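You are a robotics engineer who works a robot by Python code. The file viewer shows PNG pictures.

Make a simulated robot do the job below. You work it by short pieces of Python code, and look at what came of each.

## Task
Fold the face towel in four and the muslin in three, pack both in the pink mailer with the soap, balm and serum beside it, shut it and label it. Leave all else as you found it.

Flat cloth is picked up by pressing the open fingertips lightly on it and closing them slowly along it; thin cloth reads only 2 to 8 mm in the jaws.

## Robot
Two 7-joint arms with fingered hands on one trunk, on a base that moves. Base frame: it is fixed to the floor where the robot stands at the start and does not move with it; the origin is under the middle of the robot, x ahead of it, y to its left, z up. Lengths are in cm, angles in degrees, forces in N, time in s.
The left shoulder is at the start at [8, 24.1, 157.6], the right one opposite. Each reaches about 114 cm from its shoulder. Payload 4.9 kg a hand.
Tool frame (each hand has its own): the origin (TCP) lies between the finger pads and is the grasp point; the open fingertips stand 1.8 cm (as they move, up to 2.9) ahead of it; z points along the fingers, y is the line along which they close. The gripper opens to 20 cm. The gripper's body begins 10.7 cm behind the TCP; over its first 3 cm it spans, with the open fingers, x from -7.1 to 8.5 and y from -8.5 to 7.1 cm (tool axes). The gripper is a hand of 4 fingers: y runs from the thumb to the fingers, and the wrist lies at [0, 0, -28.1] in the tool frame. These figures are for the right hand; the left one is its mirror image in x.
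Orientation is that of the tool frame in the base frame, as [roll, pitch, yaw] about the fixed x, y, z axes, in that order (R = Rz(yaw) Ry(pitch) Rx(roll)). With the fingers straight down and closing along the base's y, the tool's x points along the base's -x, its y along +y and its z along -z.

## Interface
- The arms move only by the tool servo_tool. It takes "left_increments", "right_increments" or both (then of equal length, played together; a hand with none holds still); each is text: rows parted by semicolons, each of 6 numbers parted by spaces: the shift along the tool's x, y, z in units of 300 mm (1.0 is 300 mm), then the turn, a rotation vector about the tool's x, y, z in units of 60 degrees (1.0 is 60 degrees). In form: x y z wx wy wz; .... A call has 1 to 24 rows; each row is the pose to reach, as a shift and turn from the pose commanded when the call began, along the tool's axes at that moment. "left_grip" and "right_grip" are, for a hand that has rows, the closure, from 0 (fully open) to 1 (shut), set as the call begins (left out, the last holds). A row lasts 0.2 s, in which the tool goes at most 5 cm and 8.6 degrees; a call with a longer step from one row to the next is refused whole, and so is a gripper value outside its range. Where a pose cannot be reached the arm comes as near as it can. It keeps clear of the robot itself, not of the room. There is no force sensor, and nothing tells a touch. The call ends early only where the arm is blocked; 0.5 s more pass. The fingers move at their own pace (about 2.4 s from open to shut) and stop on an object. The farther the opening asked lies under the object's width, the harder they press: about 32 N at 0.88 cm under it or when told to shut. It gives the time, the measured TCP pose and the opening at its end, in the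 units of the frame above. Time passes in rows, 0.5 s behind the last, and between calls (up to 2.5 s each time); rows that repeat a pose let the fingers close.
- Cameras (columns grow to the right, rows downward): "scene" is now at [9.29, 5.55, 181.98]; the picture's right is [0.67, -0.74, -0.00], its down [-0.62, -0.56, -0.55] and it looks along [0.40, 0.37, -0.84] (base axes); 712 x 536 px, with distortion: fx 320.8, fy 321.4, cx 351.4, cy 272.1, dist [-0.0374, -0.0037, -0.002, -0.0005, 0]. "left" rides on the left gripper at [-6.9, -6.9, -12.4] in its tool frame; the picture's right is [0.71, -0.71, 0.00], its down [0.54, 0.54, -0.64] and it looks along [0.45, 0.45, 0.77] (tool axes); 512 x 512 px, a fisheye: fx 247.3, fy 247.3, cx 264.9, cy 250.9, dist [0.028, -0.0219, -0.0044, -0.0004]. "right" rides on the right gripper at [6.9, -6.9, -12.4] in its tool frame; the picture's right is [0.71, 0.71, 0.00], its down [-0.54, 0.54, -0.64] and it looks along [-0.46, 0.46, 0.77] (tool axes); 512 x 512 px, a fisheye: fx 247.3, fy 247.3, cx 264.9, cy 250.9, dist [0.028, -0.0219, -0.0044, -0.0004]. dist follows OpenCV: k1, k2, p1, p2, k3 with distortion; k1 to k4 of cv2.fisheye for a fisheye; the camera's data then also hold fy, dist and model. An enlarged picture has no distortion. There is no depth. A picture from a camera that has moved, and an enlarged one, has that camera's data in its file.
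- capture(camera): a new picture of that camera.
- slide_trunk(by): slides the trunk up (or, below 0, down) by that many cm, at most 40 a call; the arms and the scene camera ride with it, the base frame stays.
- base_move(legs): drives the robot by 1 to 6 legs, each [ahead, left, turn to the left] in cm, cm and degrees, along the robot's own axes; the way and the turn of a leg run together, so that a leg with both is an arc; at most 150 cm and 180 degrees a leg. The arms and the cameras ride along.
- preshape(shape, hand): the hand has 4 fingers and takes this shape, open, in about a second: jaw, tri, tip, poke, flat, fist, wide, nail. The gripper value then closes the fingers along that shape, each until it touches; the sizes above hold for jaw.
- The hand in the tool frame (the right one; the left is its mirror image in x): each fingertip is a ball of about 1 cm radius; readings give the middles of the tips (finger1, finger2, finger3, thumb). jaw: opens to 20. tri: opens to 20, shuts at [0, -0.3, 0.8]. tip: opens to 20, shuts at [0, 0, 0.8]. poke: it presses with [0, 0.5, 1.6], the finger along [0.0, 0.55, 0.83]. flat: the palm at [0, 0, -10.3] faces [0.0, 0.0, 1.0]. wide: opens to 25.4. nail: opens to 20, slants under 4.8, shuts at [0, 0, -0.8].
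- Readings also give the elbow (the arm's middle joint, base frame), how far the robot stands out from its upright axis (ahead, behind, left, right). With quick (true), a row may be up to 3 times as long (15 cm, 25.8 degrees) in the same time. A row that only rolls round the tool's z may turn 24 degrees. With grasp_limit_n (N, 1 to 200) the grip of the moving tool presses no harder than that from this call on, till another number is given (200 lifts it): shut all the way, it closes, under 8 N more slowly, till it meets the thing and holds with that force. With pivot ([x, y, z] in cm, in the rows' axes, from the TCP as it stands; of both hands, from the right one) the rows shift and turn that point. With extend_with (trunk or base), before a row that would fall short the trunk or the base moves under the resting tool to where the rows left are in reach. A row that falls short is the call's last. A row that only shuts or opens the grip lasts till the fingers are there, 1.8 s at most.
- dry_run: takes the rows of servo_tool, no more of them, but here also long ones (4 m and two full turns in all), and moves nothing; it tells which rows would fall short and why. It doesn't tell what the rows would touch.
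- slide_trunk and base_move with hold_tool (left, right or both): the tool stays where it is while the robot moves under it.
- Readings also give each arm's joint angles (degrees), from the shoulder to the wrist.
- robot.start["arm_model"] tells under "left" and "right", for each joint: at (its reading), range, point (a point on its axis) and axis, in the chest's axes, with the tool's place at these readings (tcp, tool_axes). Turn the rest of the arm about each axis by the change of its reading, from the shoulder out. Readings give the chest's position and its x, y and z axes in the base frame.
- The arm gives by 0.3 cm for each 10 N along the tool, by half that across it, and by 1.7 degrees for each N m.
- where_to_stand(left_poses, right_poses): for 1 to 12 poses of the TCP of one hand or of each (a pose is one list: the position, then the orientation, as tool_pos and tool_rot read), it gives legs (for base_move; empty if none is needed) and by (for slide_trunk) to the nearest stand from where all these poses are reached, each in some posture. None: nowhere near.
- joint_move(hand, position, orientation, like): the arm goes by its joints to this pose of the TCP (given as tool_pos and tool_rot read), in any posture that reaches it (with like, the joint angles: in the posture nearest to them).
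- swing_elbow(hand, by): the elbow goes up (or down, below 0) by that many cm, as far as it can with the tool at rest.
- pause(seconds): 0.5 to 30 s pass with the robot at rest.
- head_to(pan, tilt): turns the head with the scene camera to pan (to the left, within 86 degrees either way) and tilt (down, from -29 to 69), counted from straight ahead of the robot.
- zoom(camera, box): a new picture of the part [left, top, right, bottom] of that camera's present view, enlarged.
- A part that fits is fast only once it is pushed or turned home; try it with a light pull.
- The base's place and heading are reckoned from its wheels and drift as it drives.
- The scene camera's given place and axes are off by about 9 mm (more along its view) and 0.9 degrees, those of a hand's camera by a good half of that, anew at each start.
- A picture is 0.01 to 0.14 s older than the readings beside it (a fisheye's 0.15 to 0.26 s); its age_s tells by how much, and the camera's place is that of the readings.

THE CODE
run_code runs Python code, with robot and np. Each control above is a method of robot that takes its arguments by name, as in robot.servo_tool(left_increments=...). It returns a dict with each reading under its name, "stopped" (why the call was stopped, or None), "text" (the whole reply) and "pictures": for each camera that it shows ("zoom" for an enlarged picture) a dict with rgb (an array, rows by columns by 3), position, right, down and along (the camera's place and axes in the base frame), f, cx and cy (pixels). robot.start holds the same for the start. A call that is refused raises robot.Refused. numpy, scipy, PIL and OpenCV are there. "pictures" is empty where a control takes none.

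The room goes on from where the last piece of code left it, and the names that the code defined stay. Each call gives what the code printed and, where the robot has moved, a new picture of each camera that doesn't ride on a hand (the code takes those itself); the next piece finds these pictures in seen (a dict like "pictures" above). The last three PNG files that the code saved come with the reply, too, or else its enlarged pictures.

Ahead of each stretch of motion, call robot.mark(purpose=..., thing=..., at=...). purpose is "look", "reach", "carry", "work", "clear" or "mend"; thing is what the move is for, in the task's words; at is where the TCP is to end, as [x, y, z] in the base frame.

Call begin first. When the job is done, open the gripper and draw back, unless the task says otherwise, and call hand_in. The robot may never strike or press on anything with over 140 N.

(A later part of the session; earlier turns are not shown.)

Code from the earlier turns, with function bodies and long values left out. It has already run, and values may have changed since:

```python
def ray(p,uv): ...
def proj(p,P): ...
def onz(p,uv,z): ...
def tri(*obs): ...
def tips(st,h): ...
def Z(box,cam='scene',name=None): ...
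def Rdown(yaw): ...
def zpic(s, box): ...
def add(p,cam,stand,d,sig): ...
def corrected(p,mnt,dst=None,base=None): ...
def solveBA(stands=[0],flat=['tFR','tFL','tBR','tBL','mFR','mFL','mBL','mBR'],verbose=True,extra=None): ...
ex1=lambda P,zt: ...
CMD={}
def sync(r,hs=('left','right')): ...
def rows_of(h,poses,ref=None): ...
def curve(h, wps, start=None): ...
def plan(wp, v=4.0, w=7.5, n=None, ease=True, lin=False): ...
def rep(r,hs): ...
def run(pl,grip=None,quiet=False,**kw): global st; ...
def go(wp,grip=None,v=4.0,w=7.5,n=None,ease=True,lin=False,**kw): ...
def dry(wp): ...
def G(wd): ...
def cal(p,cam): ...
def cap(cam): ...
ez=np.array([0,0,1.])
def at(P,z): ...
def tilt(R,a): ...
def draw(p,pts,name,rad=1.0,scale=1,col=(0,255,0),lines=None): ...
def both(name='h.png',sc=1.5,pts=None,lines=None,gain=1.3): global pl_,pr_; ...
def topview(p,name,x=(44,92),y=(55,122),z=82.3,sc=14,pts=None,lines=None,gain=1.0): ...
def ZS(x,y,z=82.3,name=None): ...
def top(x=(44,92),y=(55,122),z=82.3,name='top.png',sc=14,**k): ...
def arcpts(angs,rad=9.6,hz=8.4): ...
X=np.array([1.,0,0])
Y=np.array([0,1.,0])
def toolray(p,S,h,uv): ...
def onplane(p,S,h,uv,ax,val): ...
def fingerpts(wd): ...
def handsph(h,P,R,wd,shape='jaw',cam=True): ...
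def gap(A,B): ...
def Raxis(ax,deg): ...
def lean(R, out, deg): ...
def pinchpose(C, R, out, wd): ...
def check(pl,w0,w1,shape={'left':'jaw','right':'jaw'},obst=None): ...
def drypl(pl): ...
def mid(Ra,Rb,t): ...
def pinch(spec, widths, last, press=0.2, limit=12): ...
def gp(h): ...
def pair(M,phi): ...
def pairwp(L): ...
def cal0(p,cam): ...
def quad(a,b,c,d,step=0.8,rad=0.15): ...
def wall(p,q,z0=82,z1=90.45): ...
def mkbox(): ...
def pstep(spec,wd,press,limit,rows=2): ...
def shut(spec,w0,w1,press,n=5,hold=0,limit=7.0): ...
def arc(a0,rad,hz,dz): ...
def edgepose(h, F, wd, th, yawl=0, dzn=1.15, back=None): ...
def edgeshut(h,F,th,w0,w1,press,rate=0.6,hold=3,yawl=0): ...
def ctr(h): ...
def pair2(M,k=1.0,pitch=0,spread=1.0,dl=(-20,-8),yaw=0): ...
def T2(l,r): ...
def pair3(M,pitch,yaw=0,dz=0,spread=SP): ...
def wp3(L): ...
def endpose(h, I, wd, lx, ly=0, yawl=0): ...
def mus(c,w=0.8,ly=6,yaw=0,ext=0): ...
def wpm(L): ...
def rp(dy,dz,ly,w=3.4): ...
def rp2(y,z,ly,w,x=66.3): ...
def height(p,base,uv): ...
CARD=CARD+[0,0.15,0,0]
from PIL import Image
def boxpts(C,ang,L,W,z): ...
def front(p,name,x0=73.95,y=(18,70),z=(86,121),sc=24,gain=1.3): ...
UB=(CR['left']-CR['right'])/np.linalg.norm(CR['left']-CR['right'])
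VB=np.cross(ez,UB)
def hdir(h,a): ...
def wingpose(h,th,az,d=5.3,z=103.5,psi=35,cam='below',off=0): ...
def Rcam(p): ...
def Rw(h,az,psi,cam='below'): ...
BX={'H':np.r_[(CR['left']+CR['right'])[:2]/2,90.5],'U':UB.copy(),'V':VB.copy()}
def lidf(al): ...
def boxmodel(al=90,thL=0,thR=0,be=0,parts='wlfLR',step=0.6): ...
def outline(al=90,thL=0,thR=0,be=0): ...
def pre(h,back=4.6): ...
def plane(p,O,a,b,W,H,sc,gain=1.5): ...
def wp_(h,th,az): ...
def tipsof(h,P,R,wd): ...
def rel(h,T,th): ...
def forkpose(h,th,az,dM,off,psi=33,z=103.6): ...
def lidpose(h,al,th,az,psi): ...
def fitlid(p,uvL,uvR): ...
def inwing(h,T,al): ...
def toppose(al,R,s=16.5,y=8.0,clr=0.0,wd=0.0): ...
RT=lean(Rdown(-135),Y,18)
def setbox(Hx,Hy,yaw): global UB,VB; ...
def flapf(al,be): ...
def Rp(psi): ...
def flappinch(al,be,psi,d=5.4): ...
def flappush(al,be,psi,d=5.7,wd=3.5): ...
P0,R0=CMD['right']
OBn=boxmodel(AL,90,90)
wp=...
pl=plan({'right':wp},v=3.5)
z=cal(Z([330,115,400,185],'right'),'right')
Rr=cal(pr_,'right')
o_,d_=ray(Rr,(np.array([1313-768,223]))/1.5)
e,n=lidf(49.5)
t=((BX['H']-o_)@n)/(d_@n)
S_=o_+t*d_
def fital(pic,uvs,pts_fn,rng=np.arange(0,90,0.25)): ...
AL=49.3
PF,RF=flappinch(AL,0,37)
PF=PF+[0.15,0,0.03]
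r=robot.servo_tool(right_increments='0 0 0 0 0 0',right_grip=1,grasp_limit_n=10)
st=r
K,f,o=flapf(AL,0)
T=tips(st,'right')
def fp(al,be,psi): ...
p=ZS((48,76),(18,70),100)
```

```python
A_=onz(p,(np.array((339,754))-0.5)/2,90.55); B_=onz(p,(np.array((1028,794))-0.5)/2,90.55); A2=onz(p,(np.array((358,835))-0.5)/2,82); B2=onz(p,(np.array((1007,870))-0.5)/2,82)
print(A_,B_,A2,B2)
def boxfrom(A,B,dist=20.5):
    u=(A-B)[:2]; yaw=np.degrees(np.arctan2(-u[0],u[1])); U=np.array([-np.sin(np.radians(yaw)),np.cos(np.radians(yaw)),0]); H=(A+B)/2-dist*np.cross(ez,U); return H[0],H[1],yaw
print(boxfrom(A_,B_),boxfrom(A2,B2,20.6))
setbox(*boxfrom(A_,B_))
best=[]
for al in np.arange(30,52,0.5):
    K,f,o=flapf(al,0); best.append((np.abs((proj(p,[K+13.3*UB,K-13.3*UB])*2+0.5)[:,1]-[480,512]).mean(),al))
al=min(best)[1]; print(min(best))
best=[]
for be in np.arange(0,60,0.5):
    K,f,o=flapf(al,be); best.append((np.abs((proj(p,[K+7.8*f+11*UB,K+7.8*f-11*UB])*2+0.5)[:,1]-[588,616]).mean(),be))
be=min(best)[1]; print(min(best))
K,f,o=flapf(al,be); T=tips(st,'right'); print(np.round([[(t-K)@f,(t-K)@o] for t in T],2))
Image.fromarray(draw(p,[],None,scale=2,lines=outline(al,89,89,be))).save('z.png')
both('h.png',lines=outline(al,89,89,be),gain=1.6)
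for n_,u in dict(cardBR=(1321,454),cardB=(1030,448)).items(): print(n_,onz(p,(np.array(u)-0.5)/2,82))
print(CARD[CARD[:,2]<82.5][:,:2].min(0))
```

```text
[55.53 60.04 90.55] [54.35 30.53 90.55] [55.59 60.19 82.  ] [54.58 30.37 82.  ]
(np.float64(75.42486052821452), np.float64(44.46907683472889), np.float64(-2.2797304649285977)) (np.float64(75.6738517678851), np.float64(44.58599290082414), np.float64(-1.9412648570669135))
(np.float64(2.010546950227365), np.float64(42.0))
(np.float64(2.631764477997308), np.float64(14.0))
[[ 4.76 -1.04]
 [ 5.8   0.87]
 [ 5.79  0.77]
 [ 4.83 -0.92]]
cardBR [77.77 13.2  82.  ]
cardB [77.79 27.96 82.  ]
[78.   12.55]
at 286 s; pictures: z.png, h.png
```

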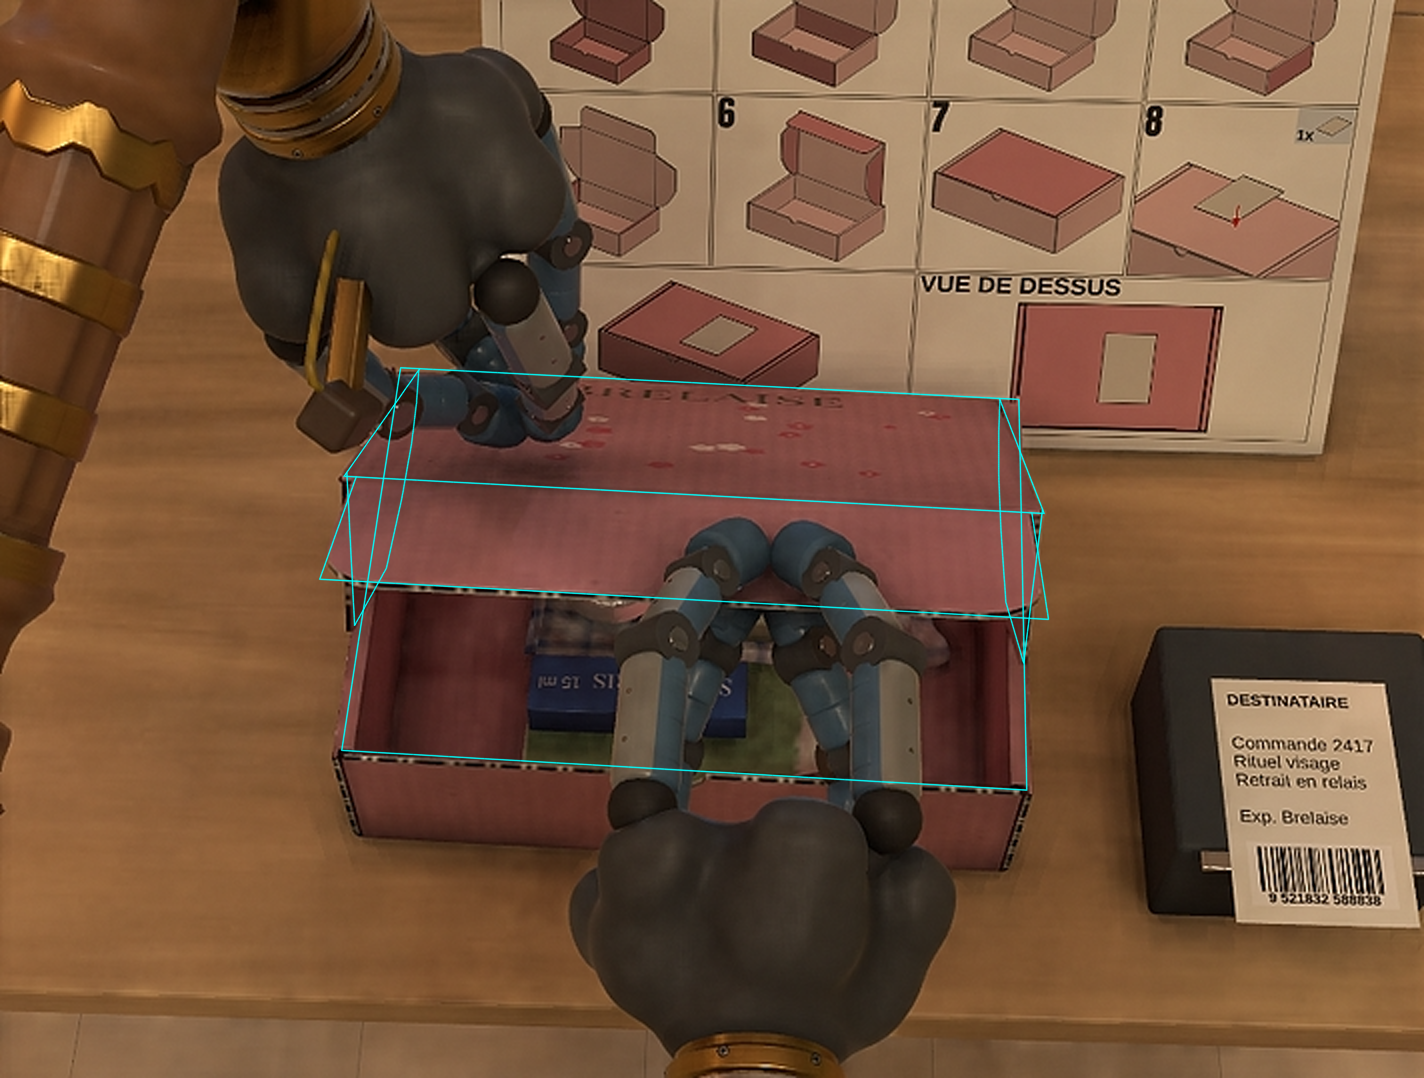

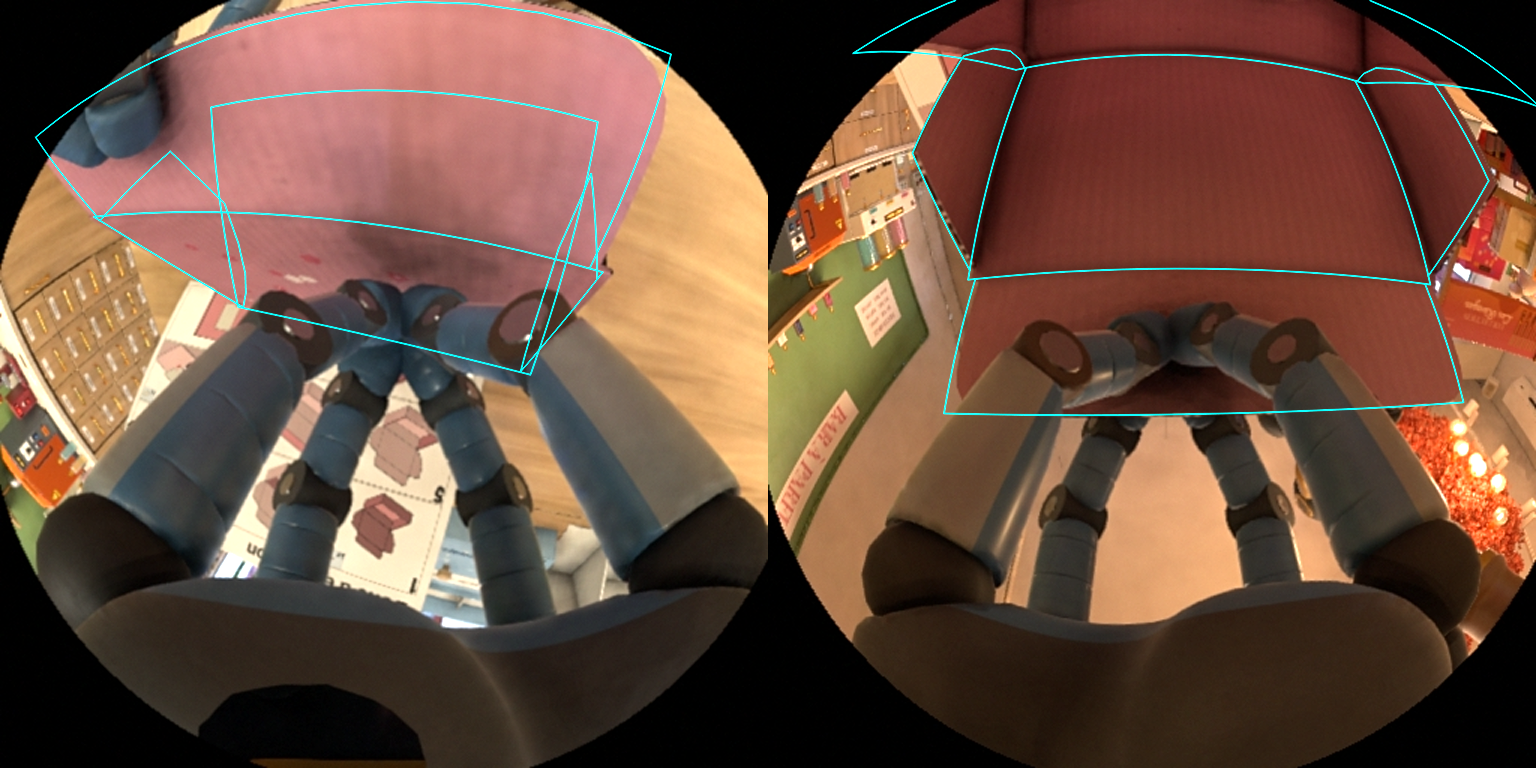

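```python
setbox(75.5,44.5,-2.15)
CARD2=CARD+[-0.2,0.6,0,0]
OBn=boxmodel(42,90,90,14)
RK=lean(lean(Rdown(-135-2),Y,15),X,4)
def backpose(dx=0): return (BX['H']-3.0*UB-(2.0+dx)*VB-0.35*ez,RK)
for dx in (0,0.2,0.4,0.6,0.8):
    S=handsph('left',*backpose(dx),0); d=np.linalg.norm(S[:,None,:3]-OBn[None,:,:3],axis=2)-S[:,None,3]-OBn[None,:,3]; i=np.argmin(d.min(1))
    print(dx,np.round(backpose(dx)[0],1),round(d.min(),2),np.round(S[i],1),'card',round(gap(S,CARD2),1))
PK=backpose(1.0)[0]
wp=[(np.array([68.5,49.5,103.3]),RT),(np.array([75.5,43.5,97.3]),RK),(PK+[0,0,2.6],RK),(PK,RK)]
pl=plan({'left':wp},v=3)
print([(float(round(gap(handsph('left',P,R,0),OBn),1)),float(round(gap(handsph('left',P,R,0),CARD2),1))) for P,R in pl['left']])
drypl(pl)
```

```text
0 [77.4 41.4 90.2] -0.74 [76.1 43.  90.8  1.3] card 1.1
0.2 [77.6 41.4 90.2] -0.55 [76.3 43.  90.8  1.3] card 0.9
0.4 [77.8 41.4 90.2] -0.35 [76.5 43.  90.8  1.3] card 0.8
0.6 [78.  41.4 90.2] -0.19 [76.5 43.4 91.3  1.3] card 0.6
0.8 [78.2 41.4 90.2] -0.02 [76.7 43.4 91.3  1.3] card 0.4
[(1.3, 18.7), (1.9, 16.6), (2.4, 14.3), (2.7, 11.8), (2.8, 9.3), (2.6, 6.8), (2.4, 4.3), (1.6, 1.9), (0.6, 0.7), (0.2, 0.2)]
every row is in reach
at 286 s; pictures: scene
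```

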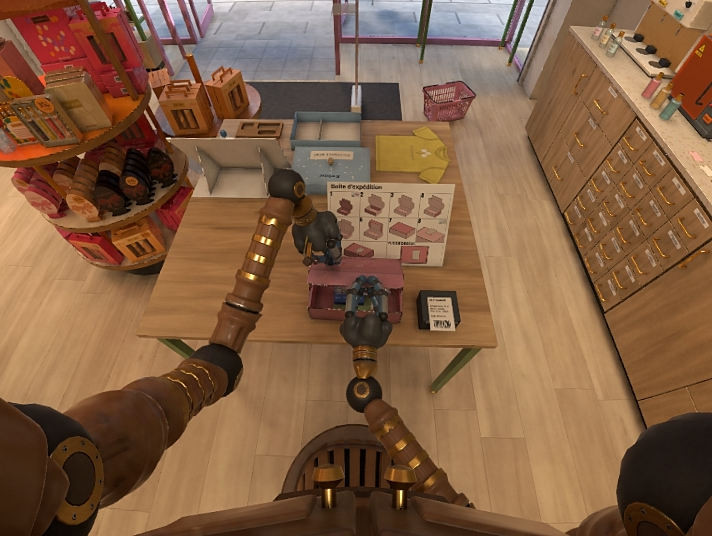

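```python
Pr,Rr_=CMD['right']
setbox(73.6,44.55,-2.15)
RK=lean(lean(Rdown(-135-2),Y,8),X,3)
OBn=boxmodel(42,90,90,14)
for dx in (0.4,0.6,0.8,1.0):
    S=handsph('left',*backpose(dx),0); print(dx,np.round(backpose(dx)[0],1),round(gap(S,OBn),2),'card',round(gap(S,CARD2),1))
PK=backpose(1.1)[0]
pl=plan({'left':[(np.array([68.5,49.5,103.3]),RT),(np.array([74.5,43.5,97.3]),RK),(PK+[0,0,3.0],RK)],'right':[(Pr+0.9*VB,Rr_),(Pr+2.0*VB,Rr_),(Pr+2.0*VB,Rr_)]},v=3)
print([(float(round(gap(handsph('left',P,R,0),OBn),1)),float(round(gap(handsph('left',P,R,0),CARD2),1))) for P,R in pl['left']])
robot.mark(purpose='mend',thing='mailer',at=[float(x) for x in PK])
run(pl,grasp_limit_n=20); print(st['right_fingertips'])
both('h.png',lines=outline(42,89,89,14),gain=1.6)
p=ZS((48,78),(18,70),98); Image.fromarray(draw(p,[],None,scale=2,lines=outline(42,89,89,14))).save('z.png')
```

```text
0.4 [75.9 41.5 90.2] -0.31 card 2.8
0.6 [76.1 41.5 90.2] -0.12 card 2.6
0.8 [76.3 41.4 90.2] 0.08 card 2.4
1.0 [76.5 41.4 90.2] 0.25 card 2.2
[(2.6, 18.7), (3.2, 16.6), (3.6, 14.5), (3.7, 12.4), (3.7, 10.2), (3.4, 8.1), (2.8, 6.1), (2.0, 4.2), (1.7, 3.6)]
left [76.68 41.45 93.03] [176.1, 7.6, 43.1] err [ 0.09  0.01 -0.17] rot err [-0.03 -0.09  0.16] w 0.01 q [-4.2, 44.2, -36.0, 47.0, 32.8, -84.1, -18.2]
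right [ 52.98  42.36 106.07] [90.8, 44.9, 89.5] err [-0.07 -0.1  -0.11] rot err [0.11 0.56 0.23] w 0.63 q [-15.7, -25.1, -22.4, 106.2, -107.5, -39.3, 55.8]
[[1.12, 0.01, 0.83], [-0.19, 1.37, 0.73], [-1.52, 0.14, 0.55], [0.01, -0.85, 0.67]]
at 289 s; pictures: scene, h.png, z.png
```

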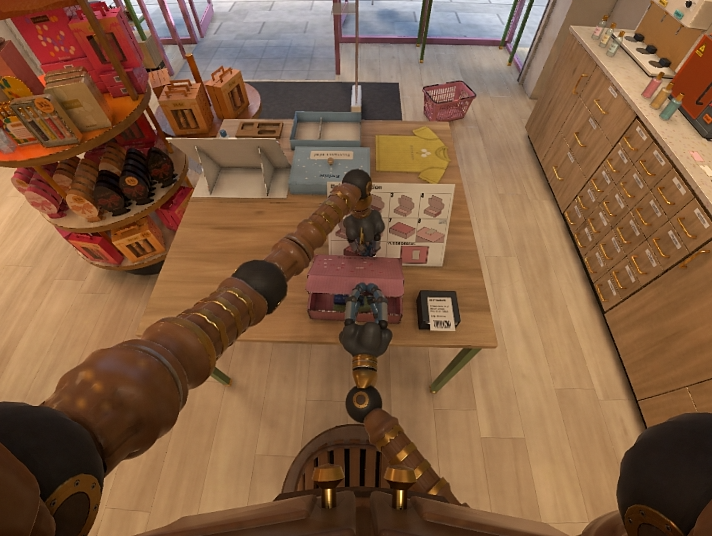

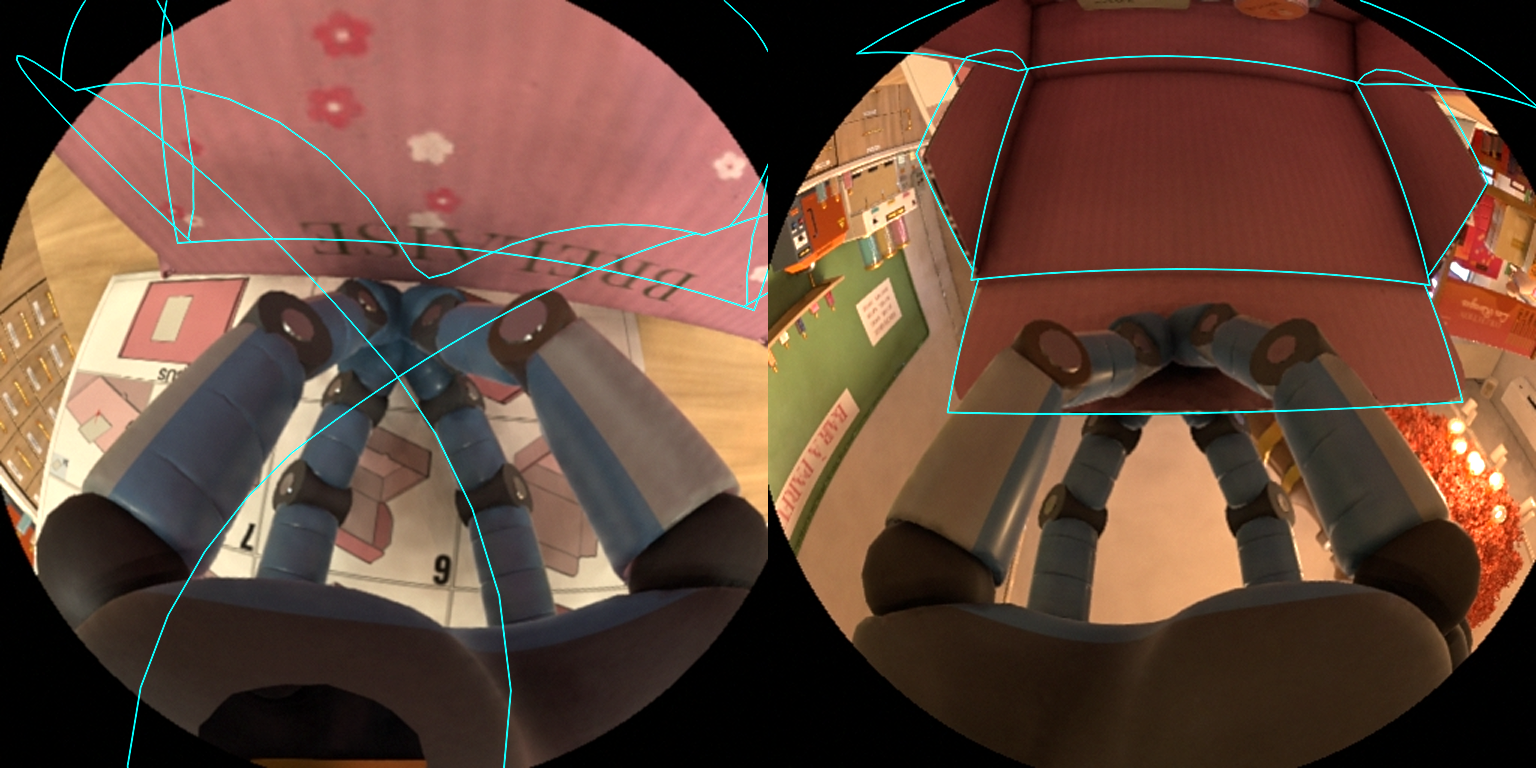

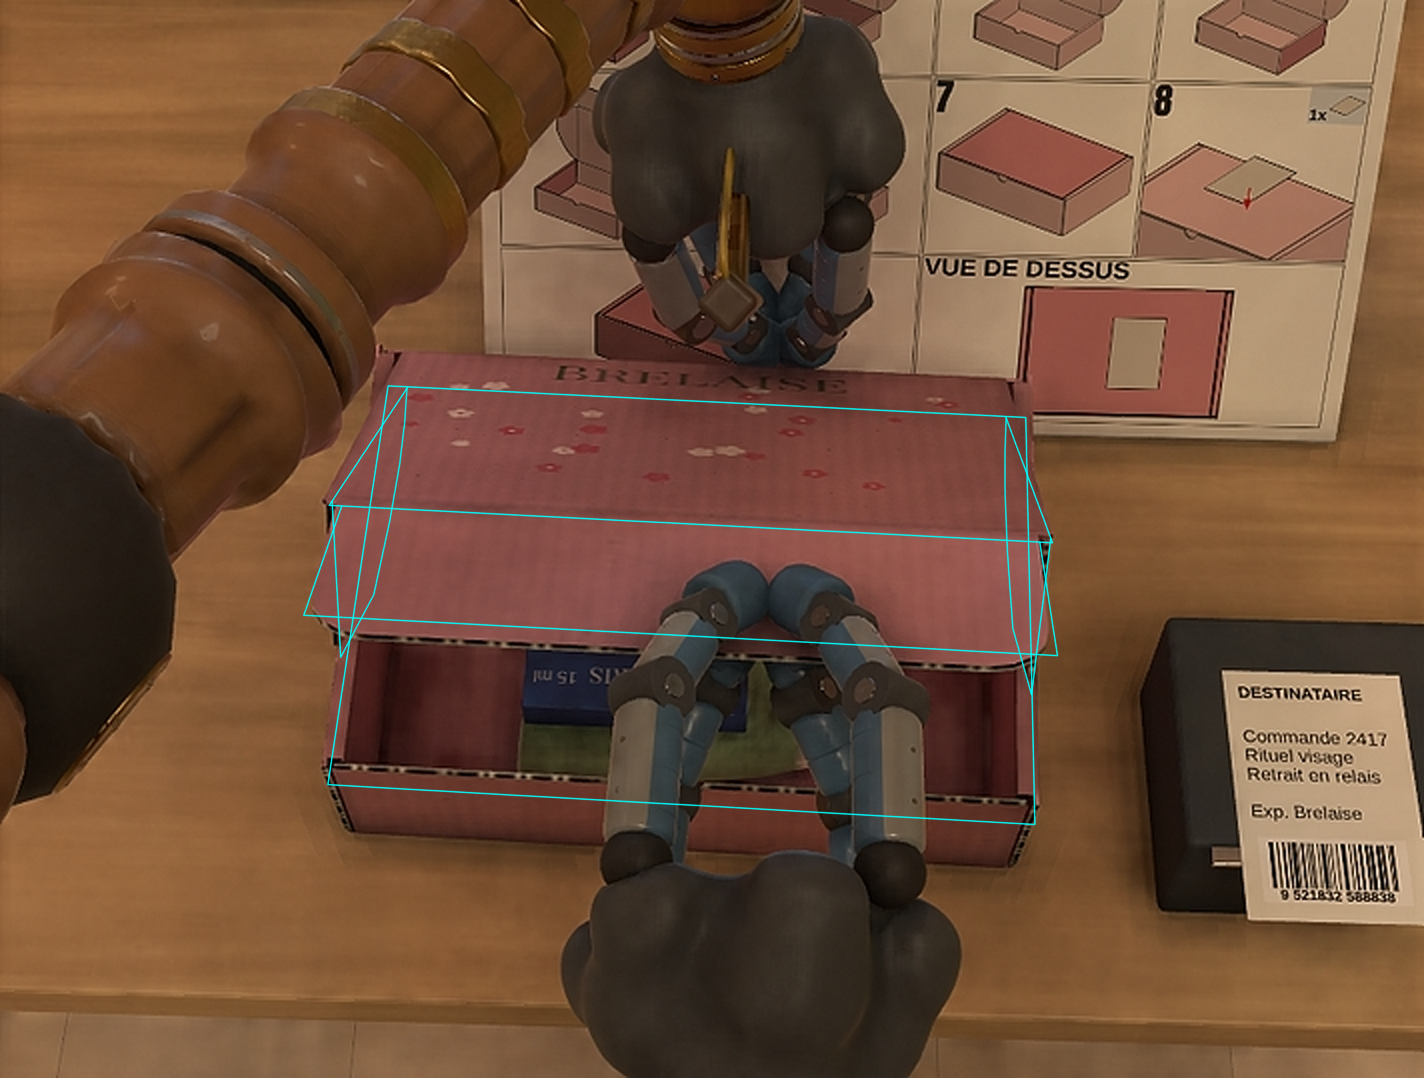

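```python
A2=onz(p,(np.array((351,832))-0.5)/2,82); B2=onz(p,(np.array((1014,867))-0.5)/2,82); print(A2,B2)
Lc=cal(pl_,'left'); Rc=cal(pr_,'right')
print('hingeR',tri((p,(np.array((1008,381))-0.5)/2),(Lc,np.array((170,273))/1.5)))
print('hingeR2',tri((p,(np.array((1008,381))-0.5)/2),(Rc,np.array((1030-768,83))/1.5)))
print('hingeL2',tri((p,(np.array((399,352))-0.5)/2),(Rc,np.array((1354-768,95))/1.5)))
print(tips(st,'left'))
```

```text
[55.53 60.14 82.  ] [54.55 30.34 82.  ]
hingeR (array([73.84, 30.8 , 92.46]), [0.12, 0.12])
hingeR2 (array([74.07, 30.67, 91.89]), [0.09, 0.09])
hingeL2 (array([75.11, 58.74, 91.81]), [0.07, 0.07])
[[76.08 40.56 92.2 ]
 [77.5  40.59 92.16]
 [77.27 42.   92.03]
 [76.01 42.03 92.16]]
at 289 s; pictures: none, as the robot has not moved
```

```python
PK=backpose(0.55)[0]
robot.mark(purpose='mend',thing='mailer',at=[float(x) for x in PK])
go({'left':[(PK+[0.25,0,1.5],RK),(PK,RK)]},n=5); rep(st,('right',)); print(st['left_fingertips'])
both('h.png',gain=1.6)
p=ZS((48,78),(18,70),98); Image.fromarray(draw(p,[],None,scale=2,lines=outline(42,89,89,14))).save('z.png')
```

```text
left [76.25 41.49 90.06] [176.1, 7.6, 43.1] err [ 0.21  0.03 -0.14] rot err [-0.03 -0.09  0.16] w 0.01 q [-5.4, 44.0, -35.7, 42.7, 32.8, -80.1, -19.5]
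right [ 53.04  42.36 106.04] [90.7, 44.8, 89.3] err [-0.01 -0.1  -0.14] rot err [0.21 0.49 0.11] w 0.57 q [-15.6, -25.1, -22.5, 106.3, -107.4, -39.4, 55.8]
[[-0.93, 0.17, 0.98], [0.13, 1.13, 0.94], [0.93, -0.06, 0.88], [0.02, -0.94, 0.81]]
at 291 s; pictures: scene, h.png, z.png
```

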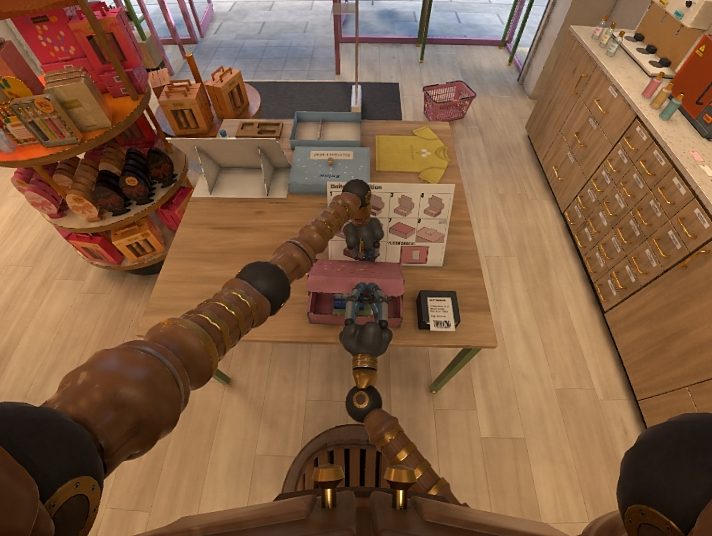

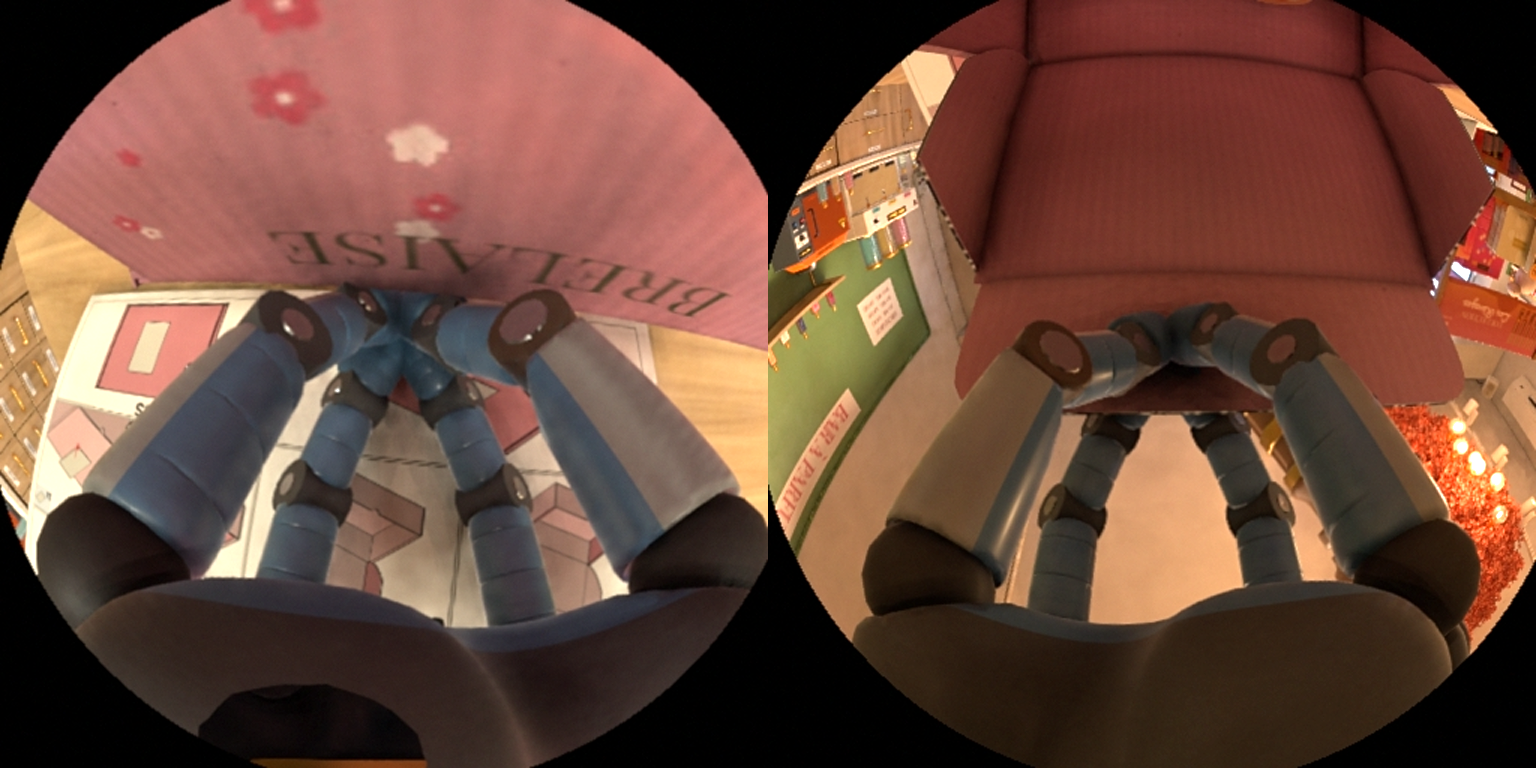

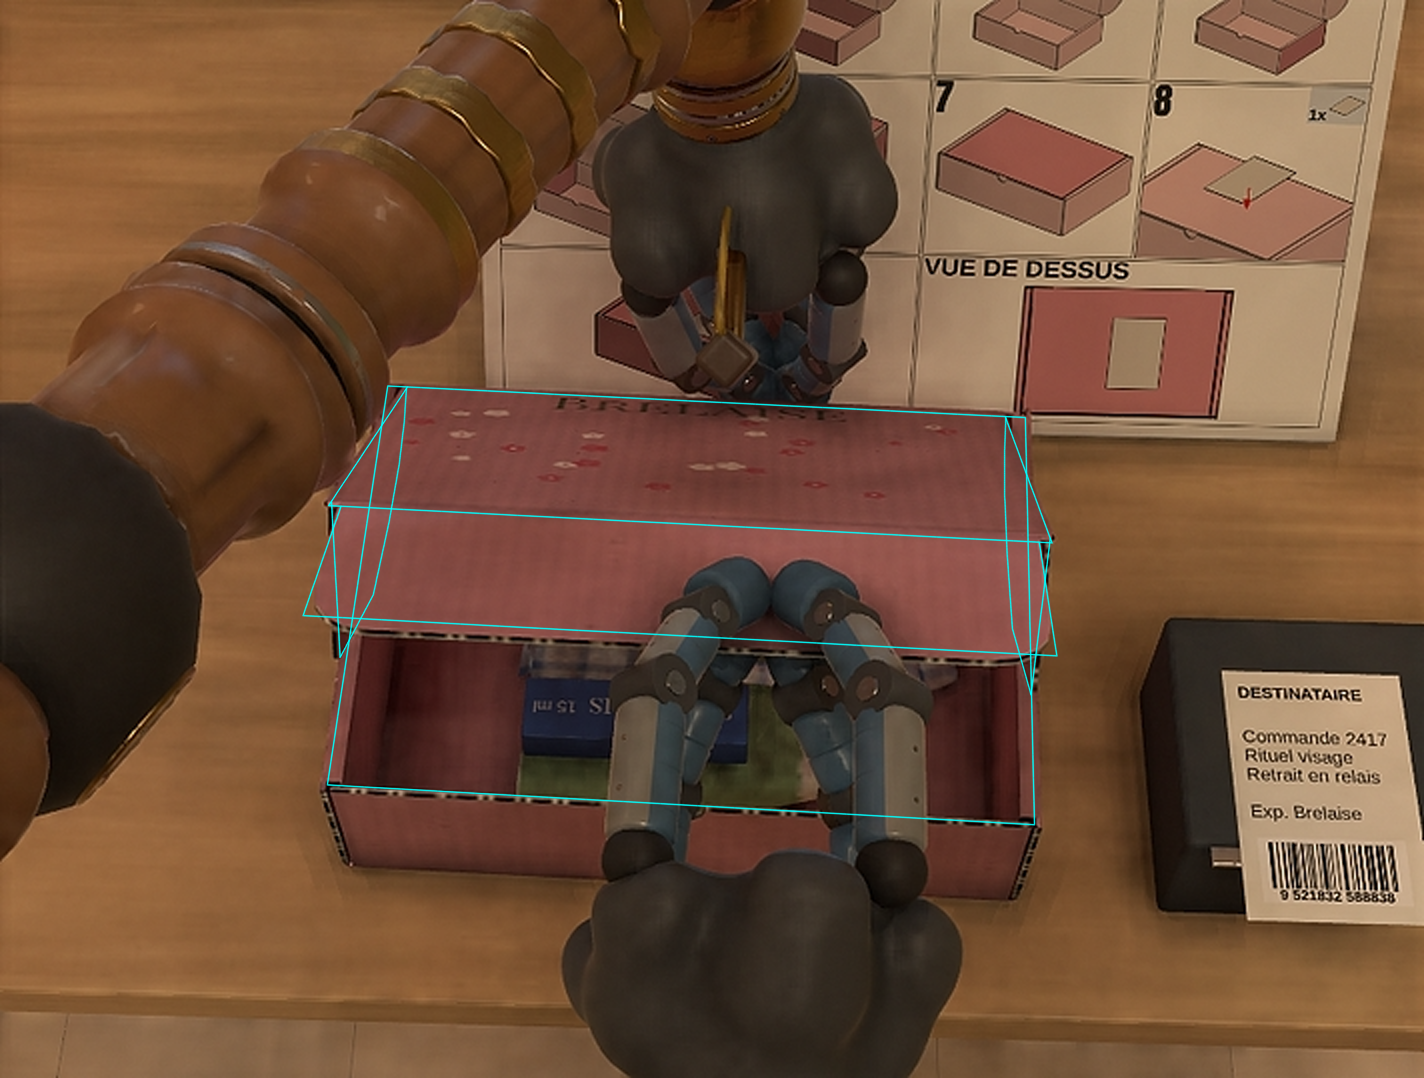

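```python
K,f,o=flapf(42,17); T=tips(st,'right'); print(np.round([[(t-K)@f,(t-K)@o,(t-K)@UB] for t in T],2))
M=T.mean(0); Qr=CMD['right'][1].T@(M-np.array(st['right_tool_pos'])); Mc=CMD['right'][0]+CMD['right'][1]@Qr
dF=np.hypot((Mc-K)@f,(Mc-K)@o); YF=(Mc-K)@UB; print(dF,YF,np.degrees(np.arctan2((Mc-K)@o,(Mc-K)@f)))
Rbase=CMD['right'][1]
def Rp(psi): return Raxis(UB,psi)@Rbase
print(np.round(-Rp(20)[:,2],2))
def fp(al,be,psi,d=None):
    K,f,o=flapf(al,be); R=Rp(psi); return (K+(d or dF)*f+YF*UB-R@Qr,R)
pl=plan({'right':[fp(42,28,-3),fp(42,40,-6),fp(42,53,-9),fp(42,66,-11),fp(42,78,-12)]},n=9)
r=robot.dry_run(right_increments=rows_of('right',pl['right'])); print(r['text'][:100])
if 'every row' in r['text']:
    robot.mark(purpose='work',thing='mailer front flap',at=[float(x) for x in pl['right'][-1][0]])
    run(pl); rep(st,('left',)); print(st['right_fingertips'],st['left_fingertips'])
    both('h.png',gain=1.6)
    p=ZS((48,78),(18,70),98); Image.fromarray(draw(p,[],None,scale=2,lines=outline(42,89,89,78))).save('z.png')
```

```text
[[ 4.85 -0.84 -2.14]
 [ 5.76  0.93 -2.07]
 [ 5.78  0.99 -4.09]
 [ 4.91 -0.72 -3.6 ]]
5.384413647136325 -2.87307311923297 2.2788283377231733
[-0.94  0.02  0.34]
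every row is in reach
right fingertips at the last pose, as now bent (base frame): [[54.4, 43.2, 99.
right [ 52.89  42.46 100.71] [72.2, 43.4, 76.5] err [-0.66  0.02  0.32] rot err [ 0.35 -0.84  0.3 ] w 0.62 q [-25.7, -17.3, -16.5, 84.5, -129.4, -56.3, 83.3]
left [76.37 41.58 90.2 ] [176.0, 7.6, 43.2] err [0.33 0.12 0.  ] rot err [-0.1  -0.16  0.27] w 0.01 q [-5.6, 44.4, -35.5, 42.0, 33.0, -79.9, -19.7]
[[0.96, 0.14, 0.82], [-0.2, 1.42, 0.56], [-1.44, 0.09, 0.59], [0.03, -0.78, 0.75]] [[-0.93, 0.17, 0.98], [0.13, 1.13, 0.94], [0.93, -0.06, 0.88], [0.02, -0.94, 0.81]]
at 293 s; pictures: scene, h.png, z.png
```

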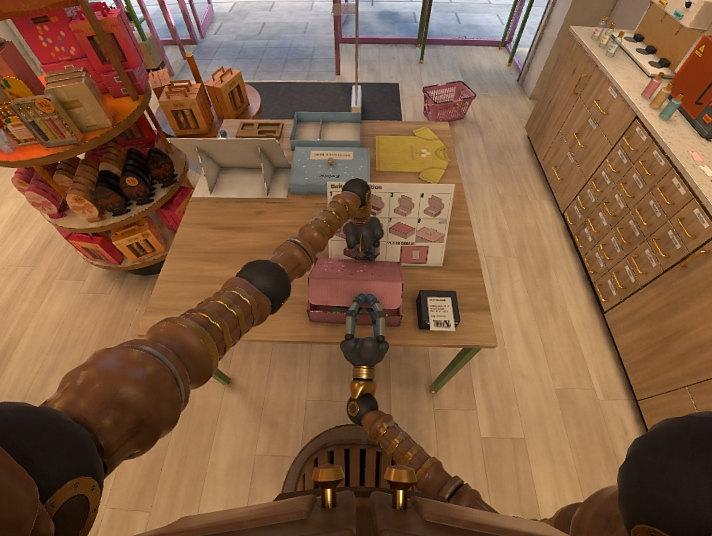

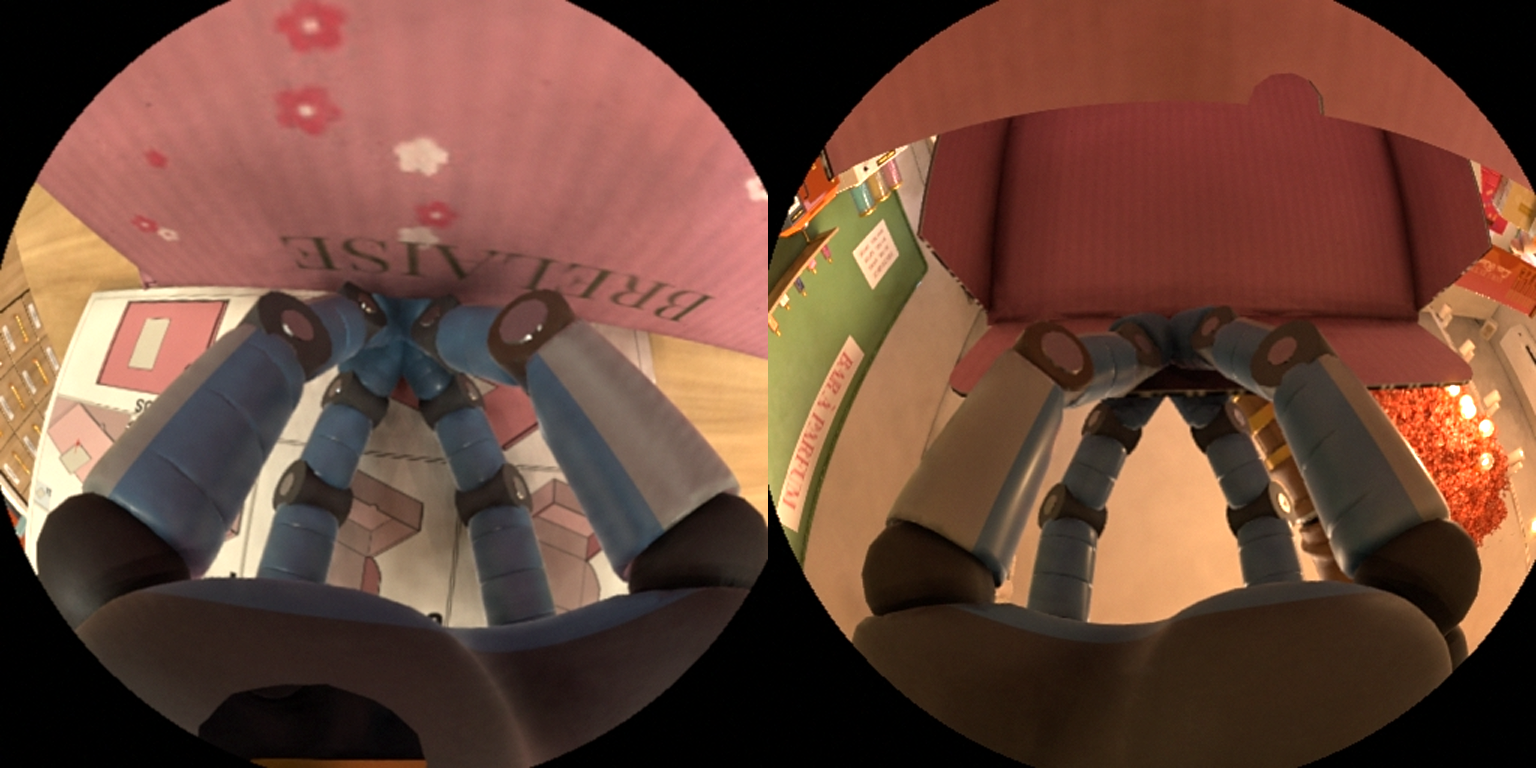

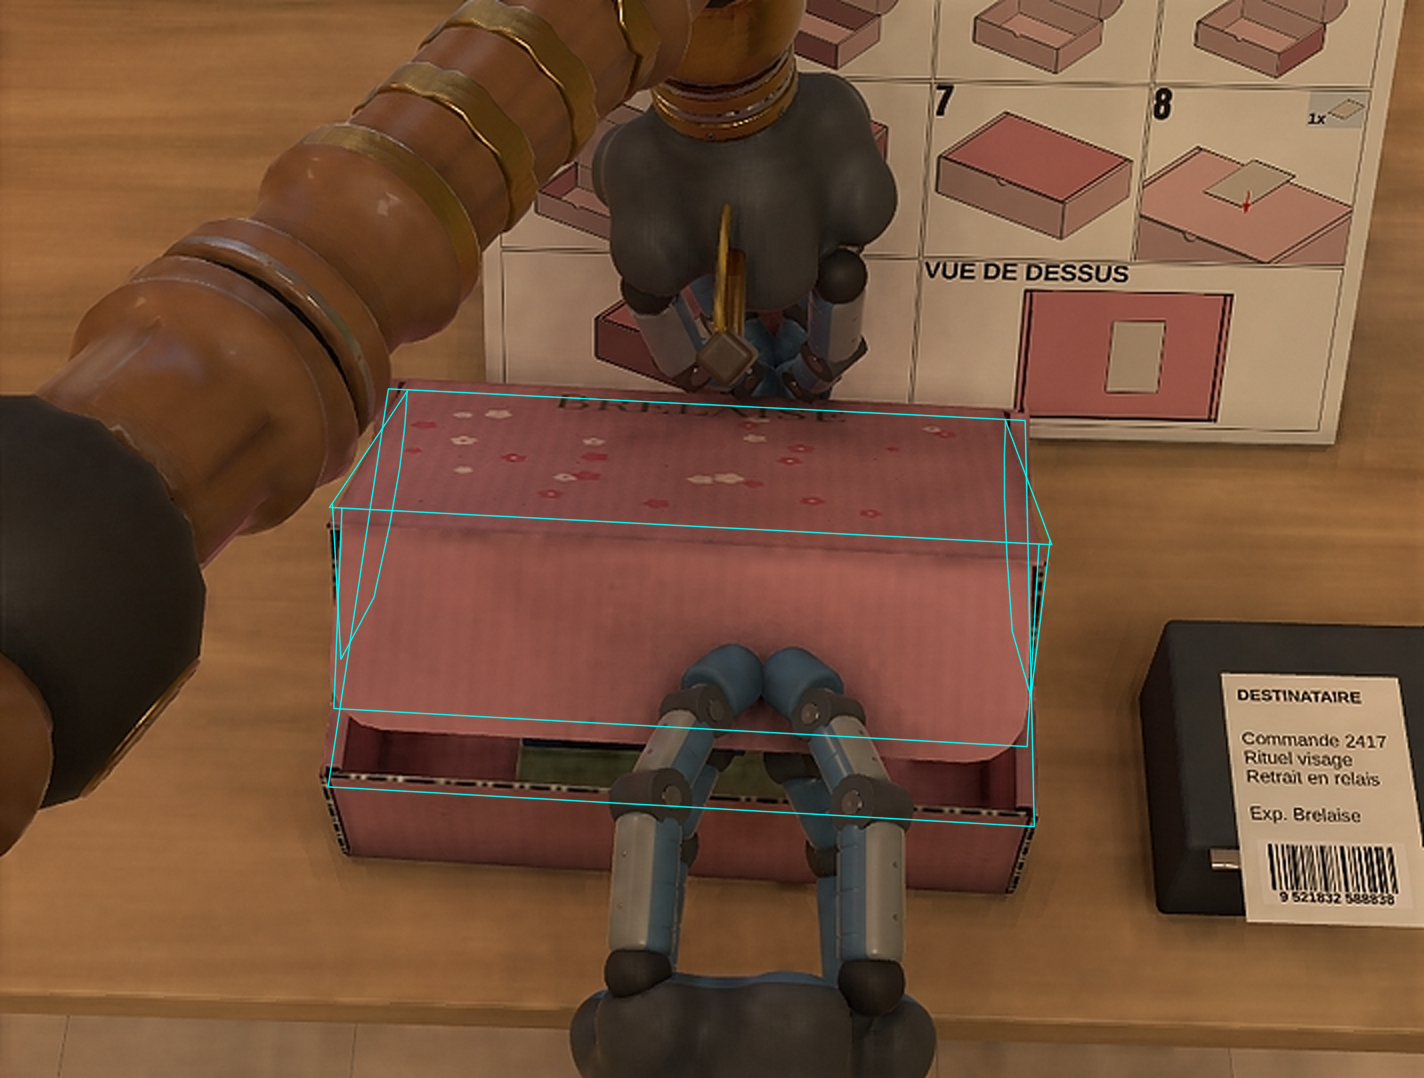

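```python
def U2(u): return (np.array(u,float)-0.5)/2
A_=onz(p,U2((326,773)),90.55); B_=onz(p,U2((1035,812)),90.55); A2=onz(p,U2((345,855)),82); B2=onz(p,U2((1013,893)),82)
print(boxfrom(A_,B_),boxfrom(A2,B2,20.6))
setbox(*boxfrom(A_,B_))
Rc=cal(pr_,'right')
def linefit(pic,uv,Pa,Pb):
    # mean pixel distance of points uv from the projected segment
    Q_=proj(pic,np.linspace(Pa,Pb,300)); return np.mean([np.linalg.norm(Q_-u,axis=1).min() for u in uv])
def fitab(obsK,obsE,als=np.arange(0,52,0.5),bes=np.arange(0,120,0.5)):
    def cK(al): K,f,o=flapf(al,0); return sum(linefit(pc,uv,K+13*UB,K-13*UB)/pc['f'] for pc,uv in obsK)
    al=min(als,key=cK)
    def cE(be): K,f,o=flapf(al,be); return sum(linefit(pc,uv,K+7.8*f+13*UB,K+7.8*f-13*UB)/pc['f'] for pc,uv in obsE)
    return al,min(bes,key=cE)
H2=lambda u:(np.array(u,float)-[768,0])/1.5
print(fitab([(p,[U2((400,528)),U2((980,558))])],[(p,[U2((450,733)),U2((930,760))])]))
print(fitab([(Rc,[H2((1010,316)),H2((1390,318))])],[(Rc,[H2((1170,393)),H2((1400,388))])]))
al,be=fitab([(p,[U2((400,528)),U2((980,558))])],[(Rc,[H2((1170,393)),H2((1400,388))])])
K,f,o=flapf(al,be); T=tips(st,'right'); print(al,be,np.round([[(t-K)@f,(t-K)@o] for t in T],2))
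Image.fromarray(draw(p,[],None,scale=2,lines=outline(al,89,89,be))).save('z.png')
Image.fromarray(np.clip(draw(Rc,[],None,scale=2,lines=outline(al,89,89,be))*1.6,0,255).astype(np.uint8)).save('h.png')
```

```text
(np.float64(74.42504524767601), np.float64(44.58868943797373), np.float64(-2.082454378438782)) (np.float64(74.55694195110328), np.float64(44.61202633716811), np.float64(-2.1158319373154235))
(np.float64(38.0), np.float64(59.5))
(np.float64(33.5), np.float64(55.5))
38.0 60.0 [[ 5.35 -0.61]
 [ 5.33  1.14]
 [ 5.28  1.05]
 [ 5.39 -0.6 ]]
at 293 s; pictures: z.png, h.png
```

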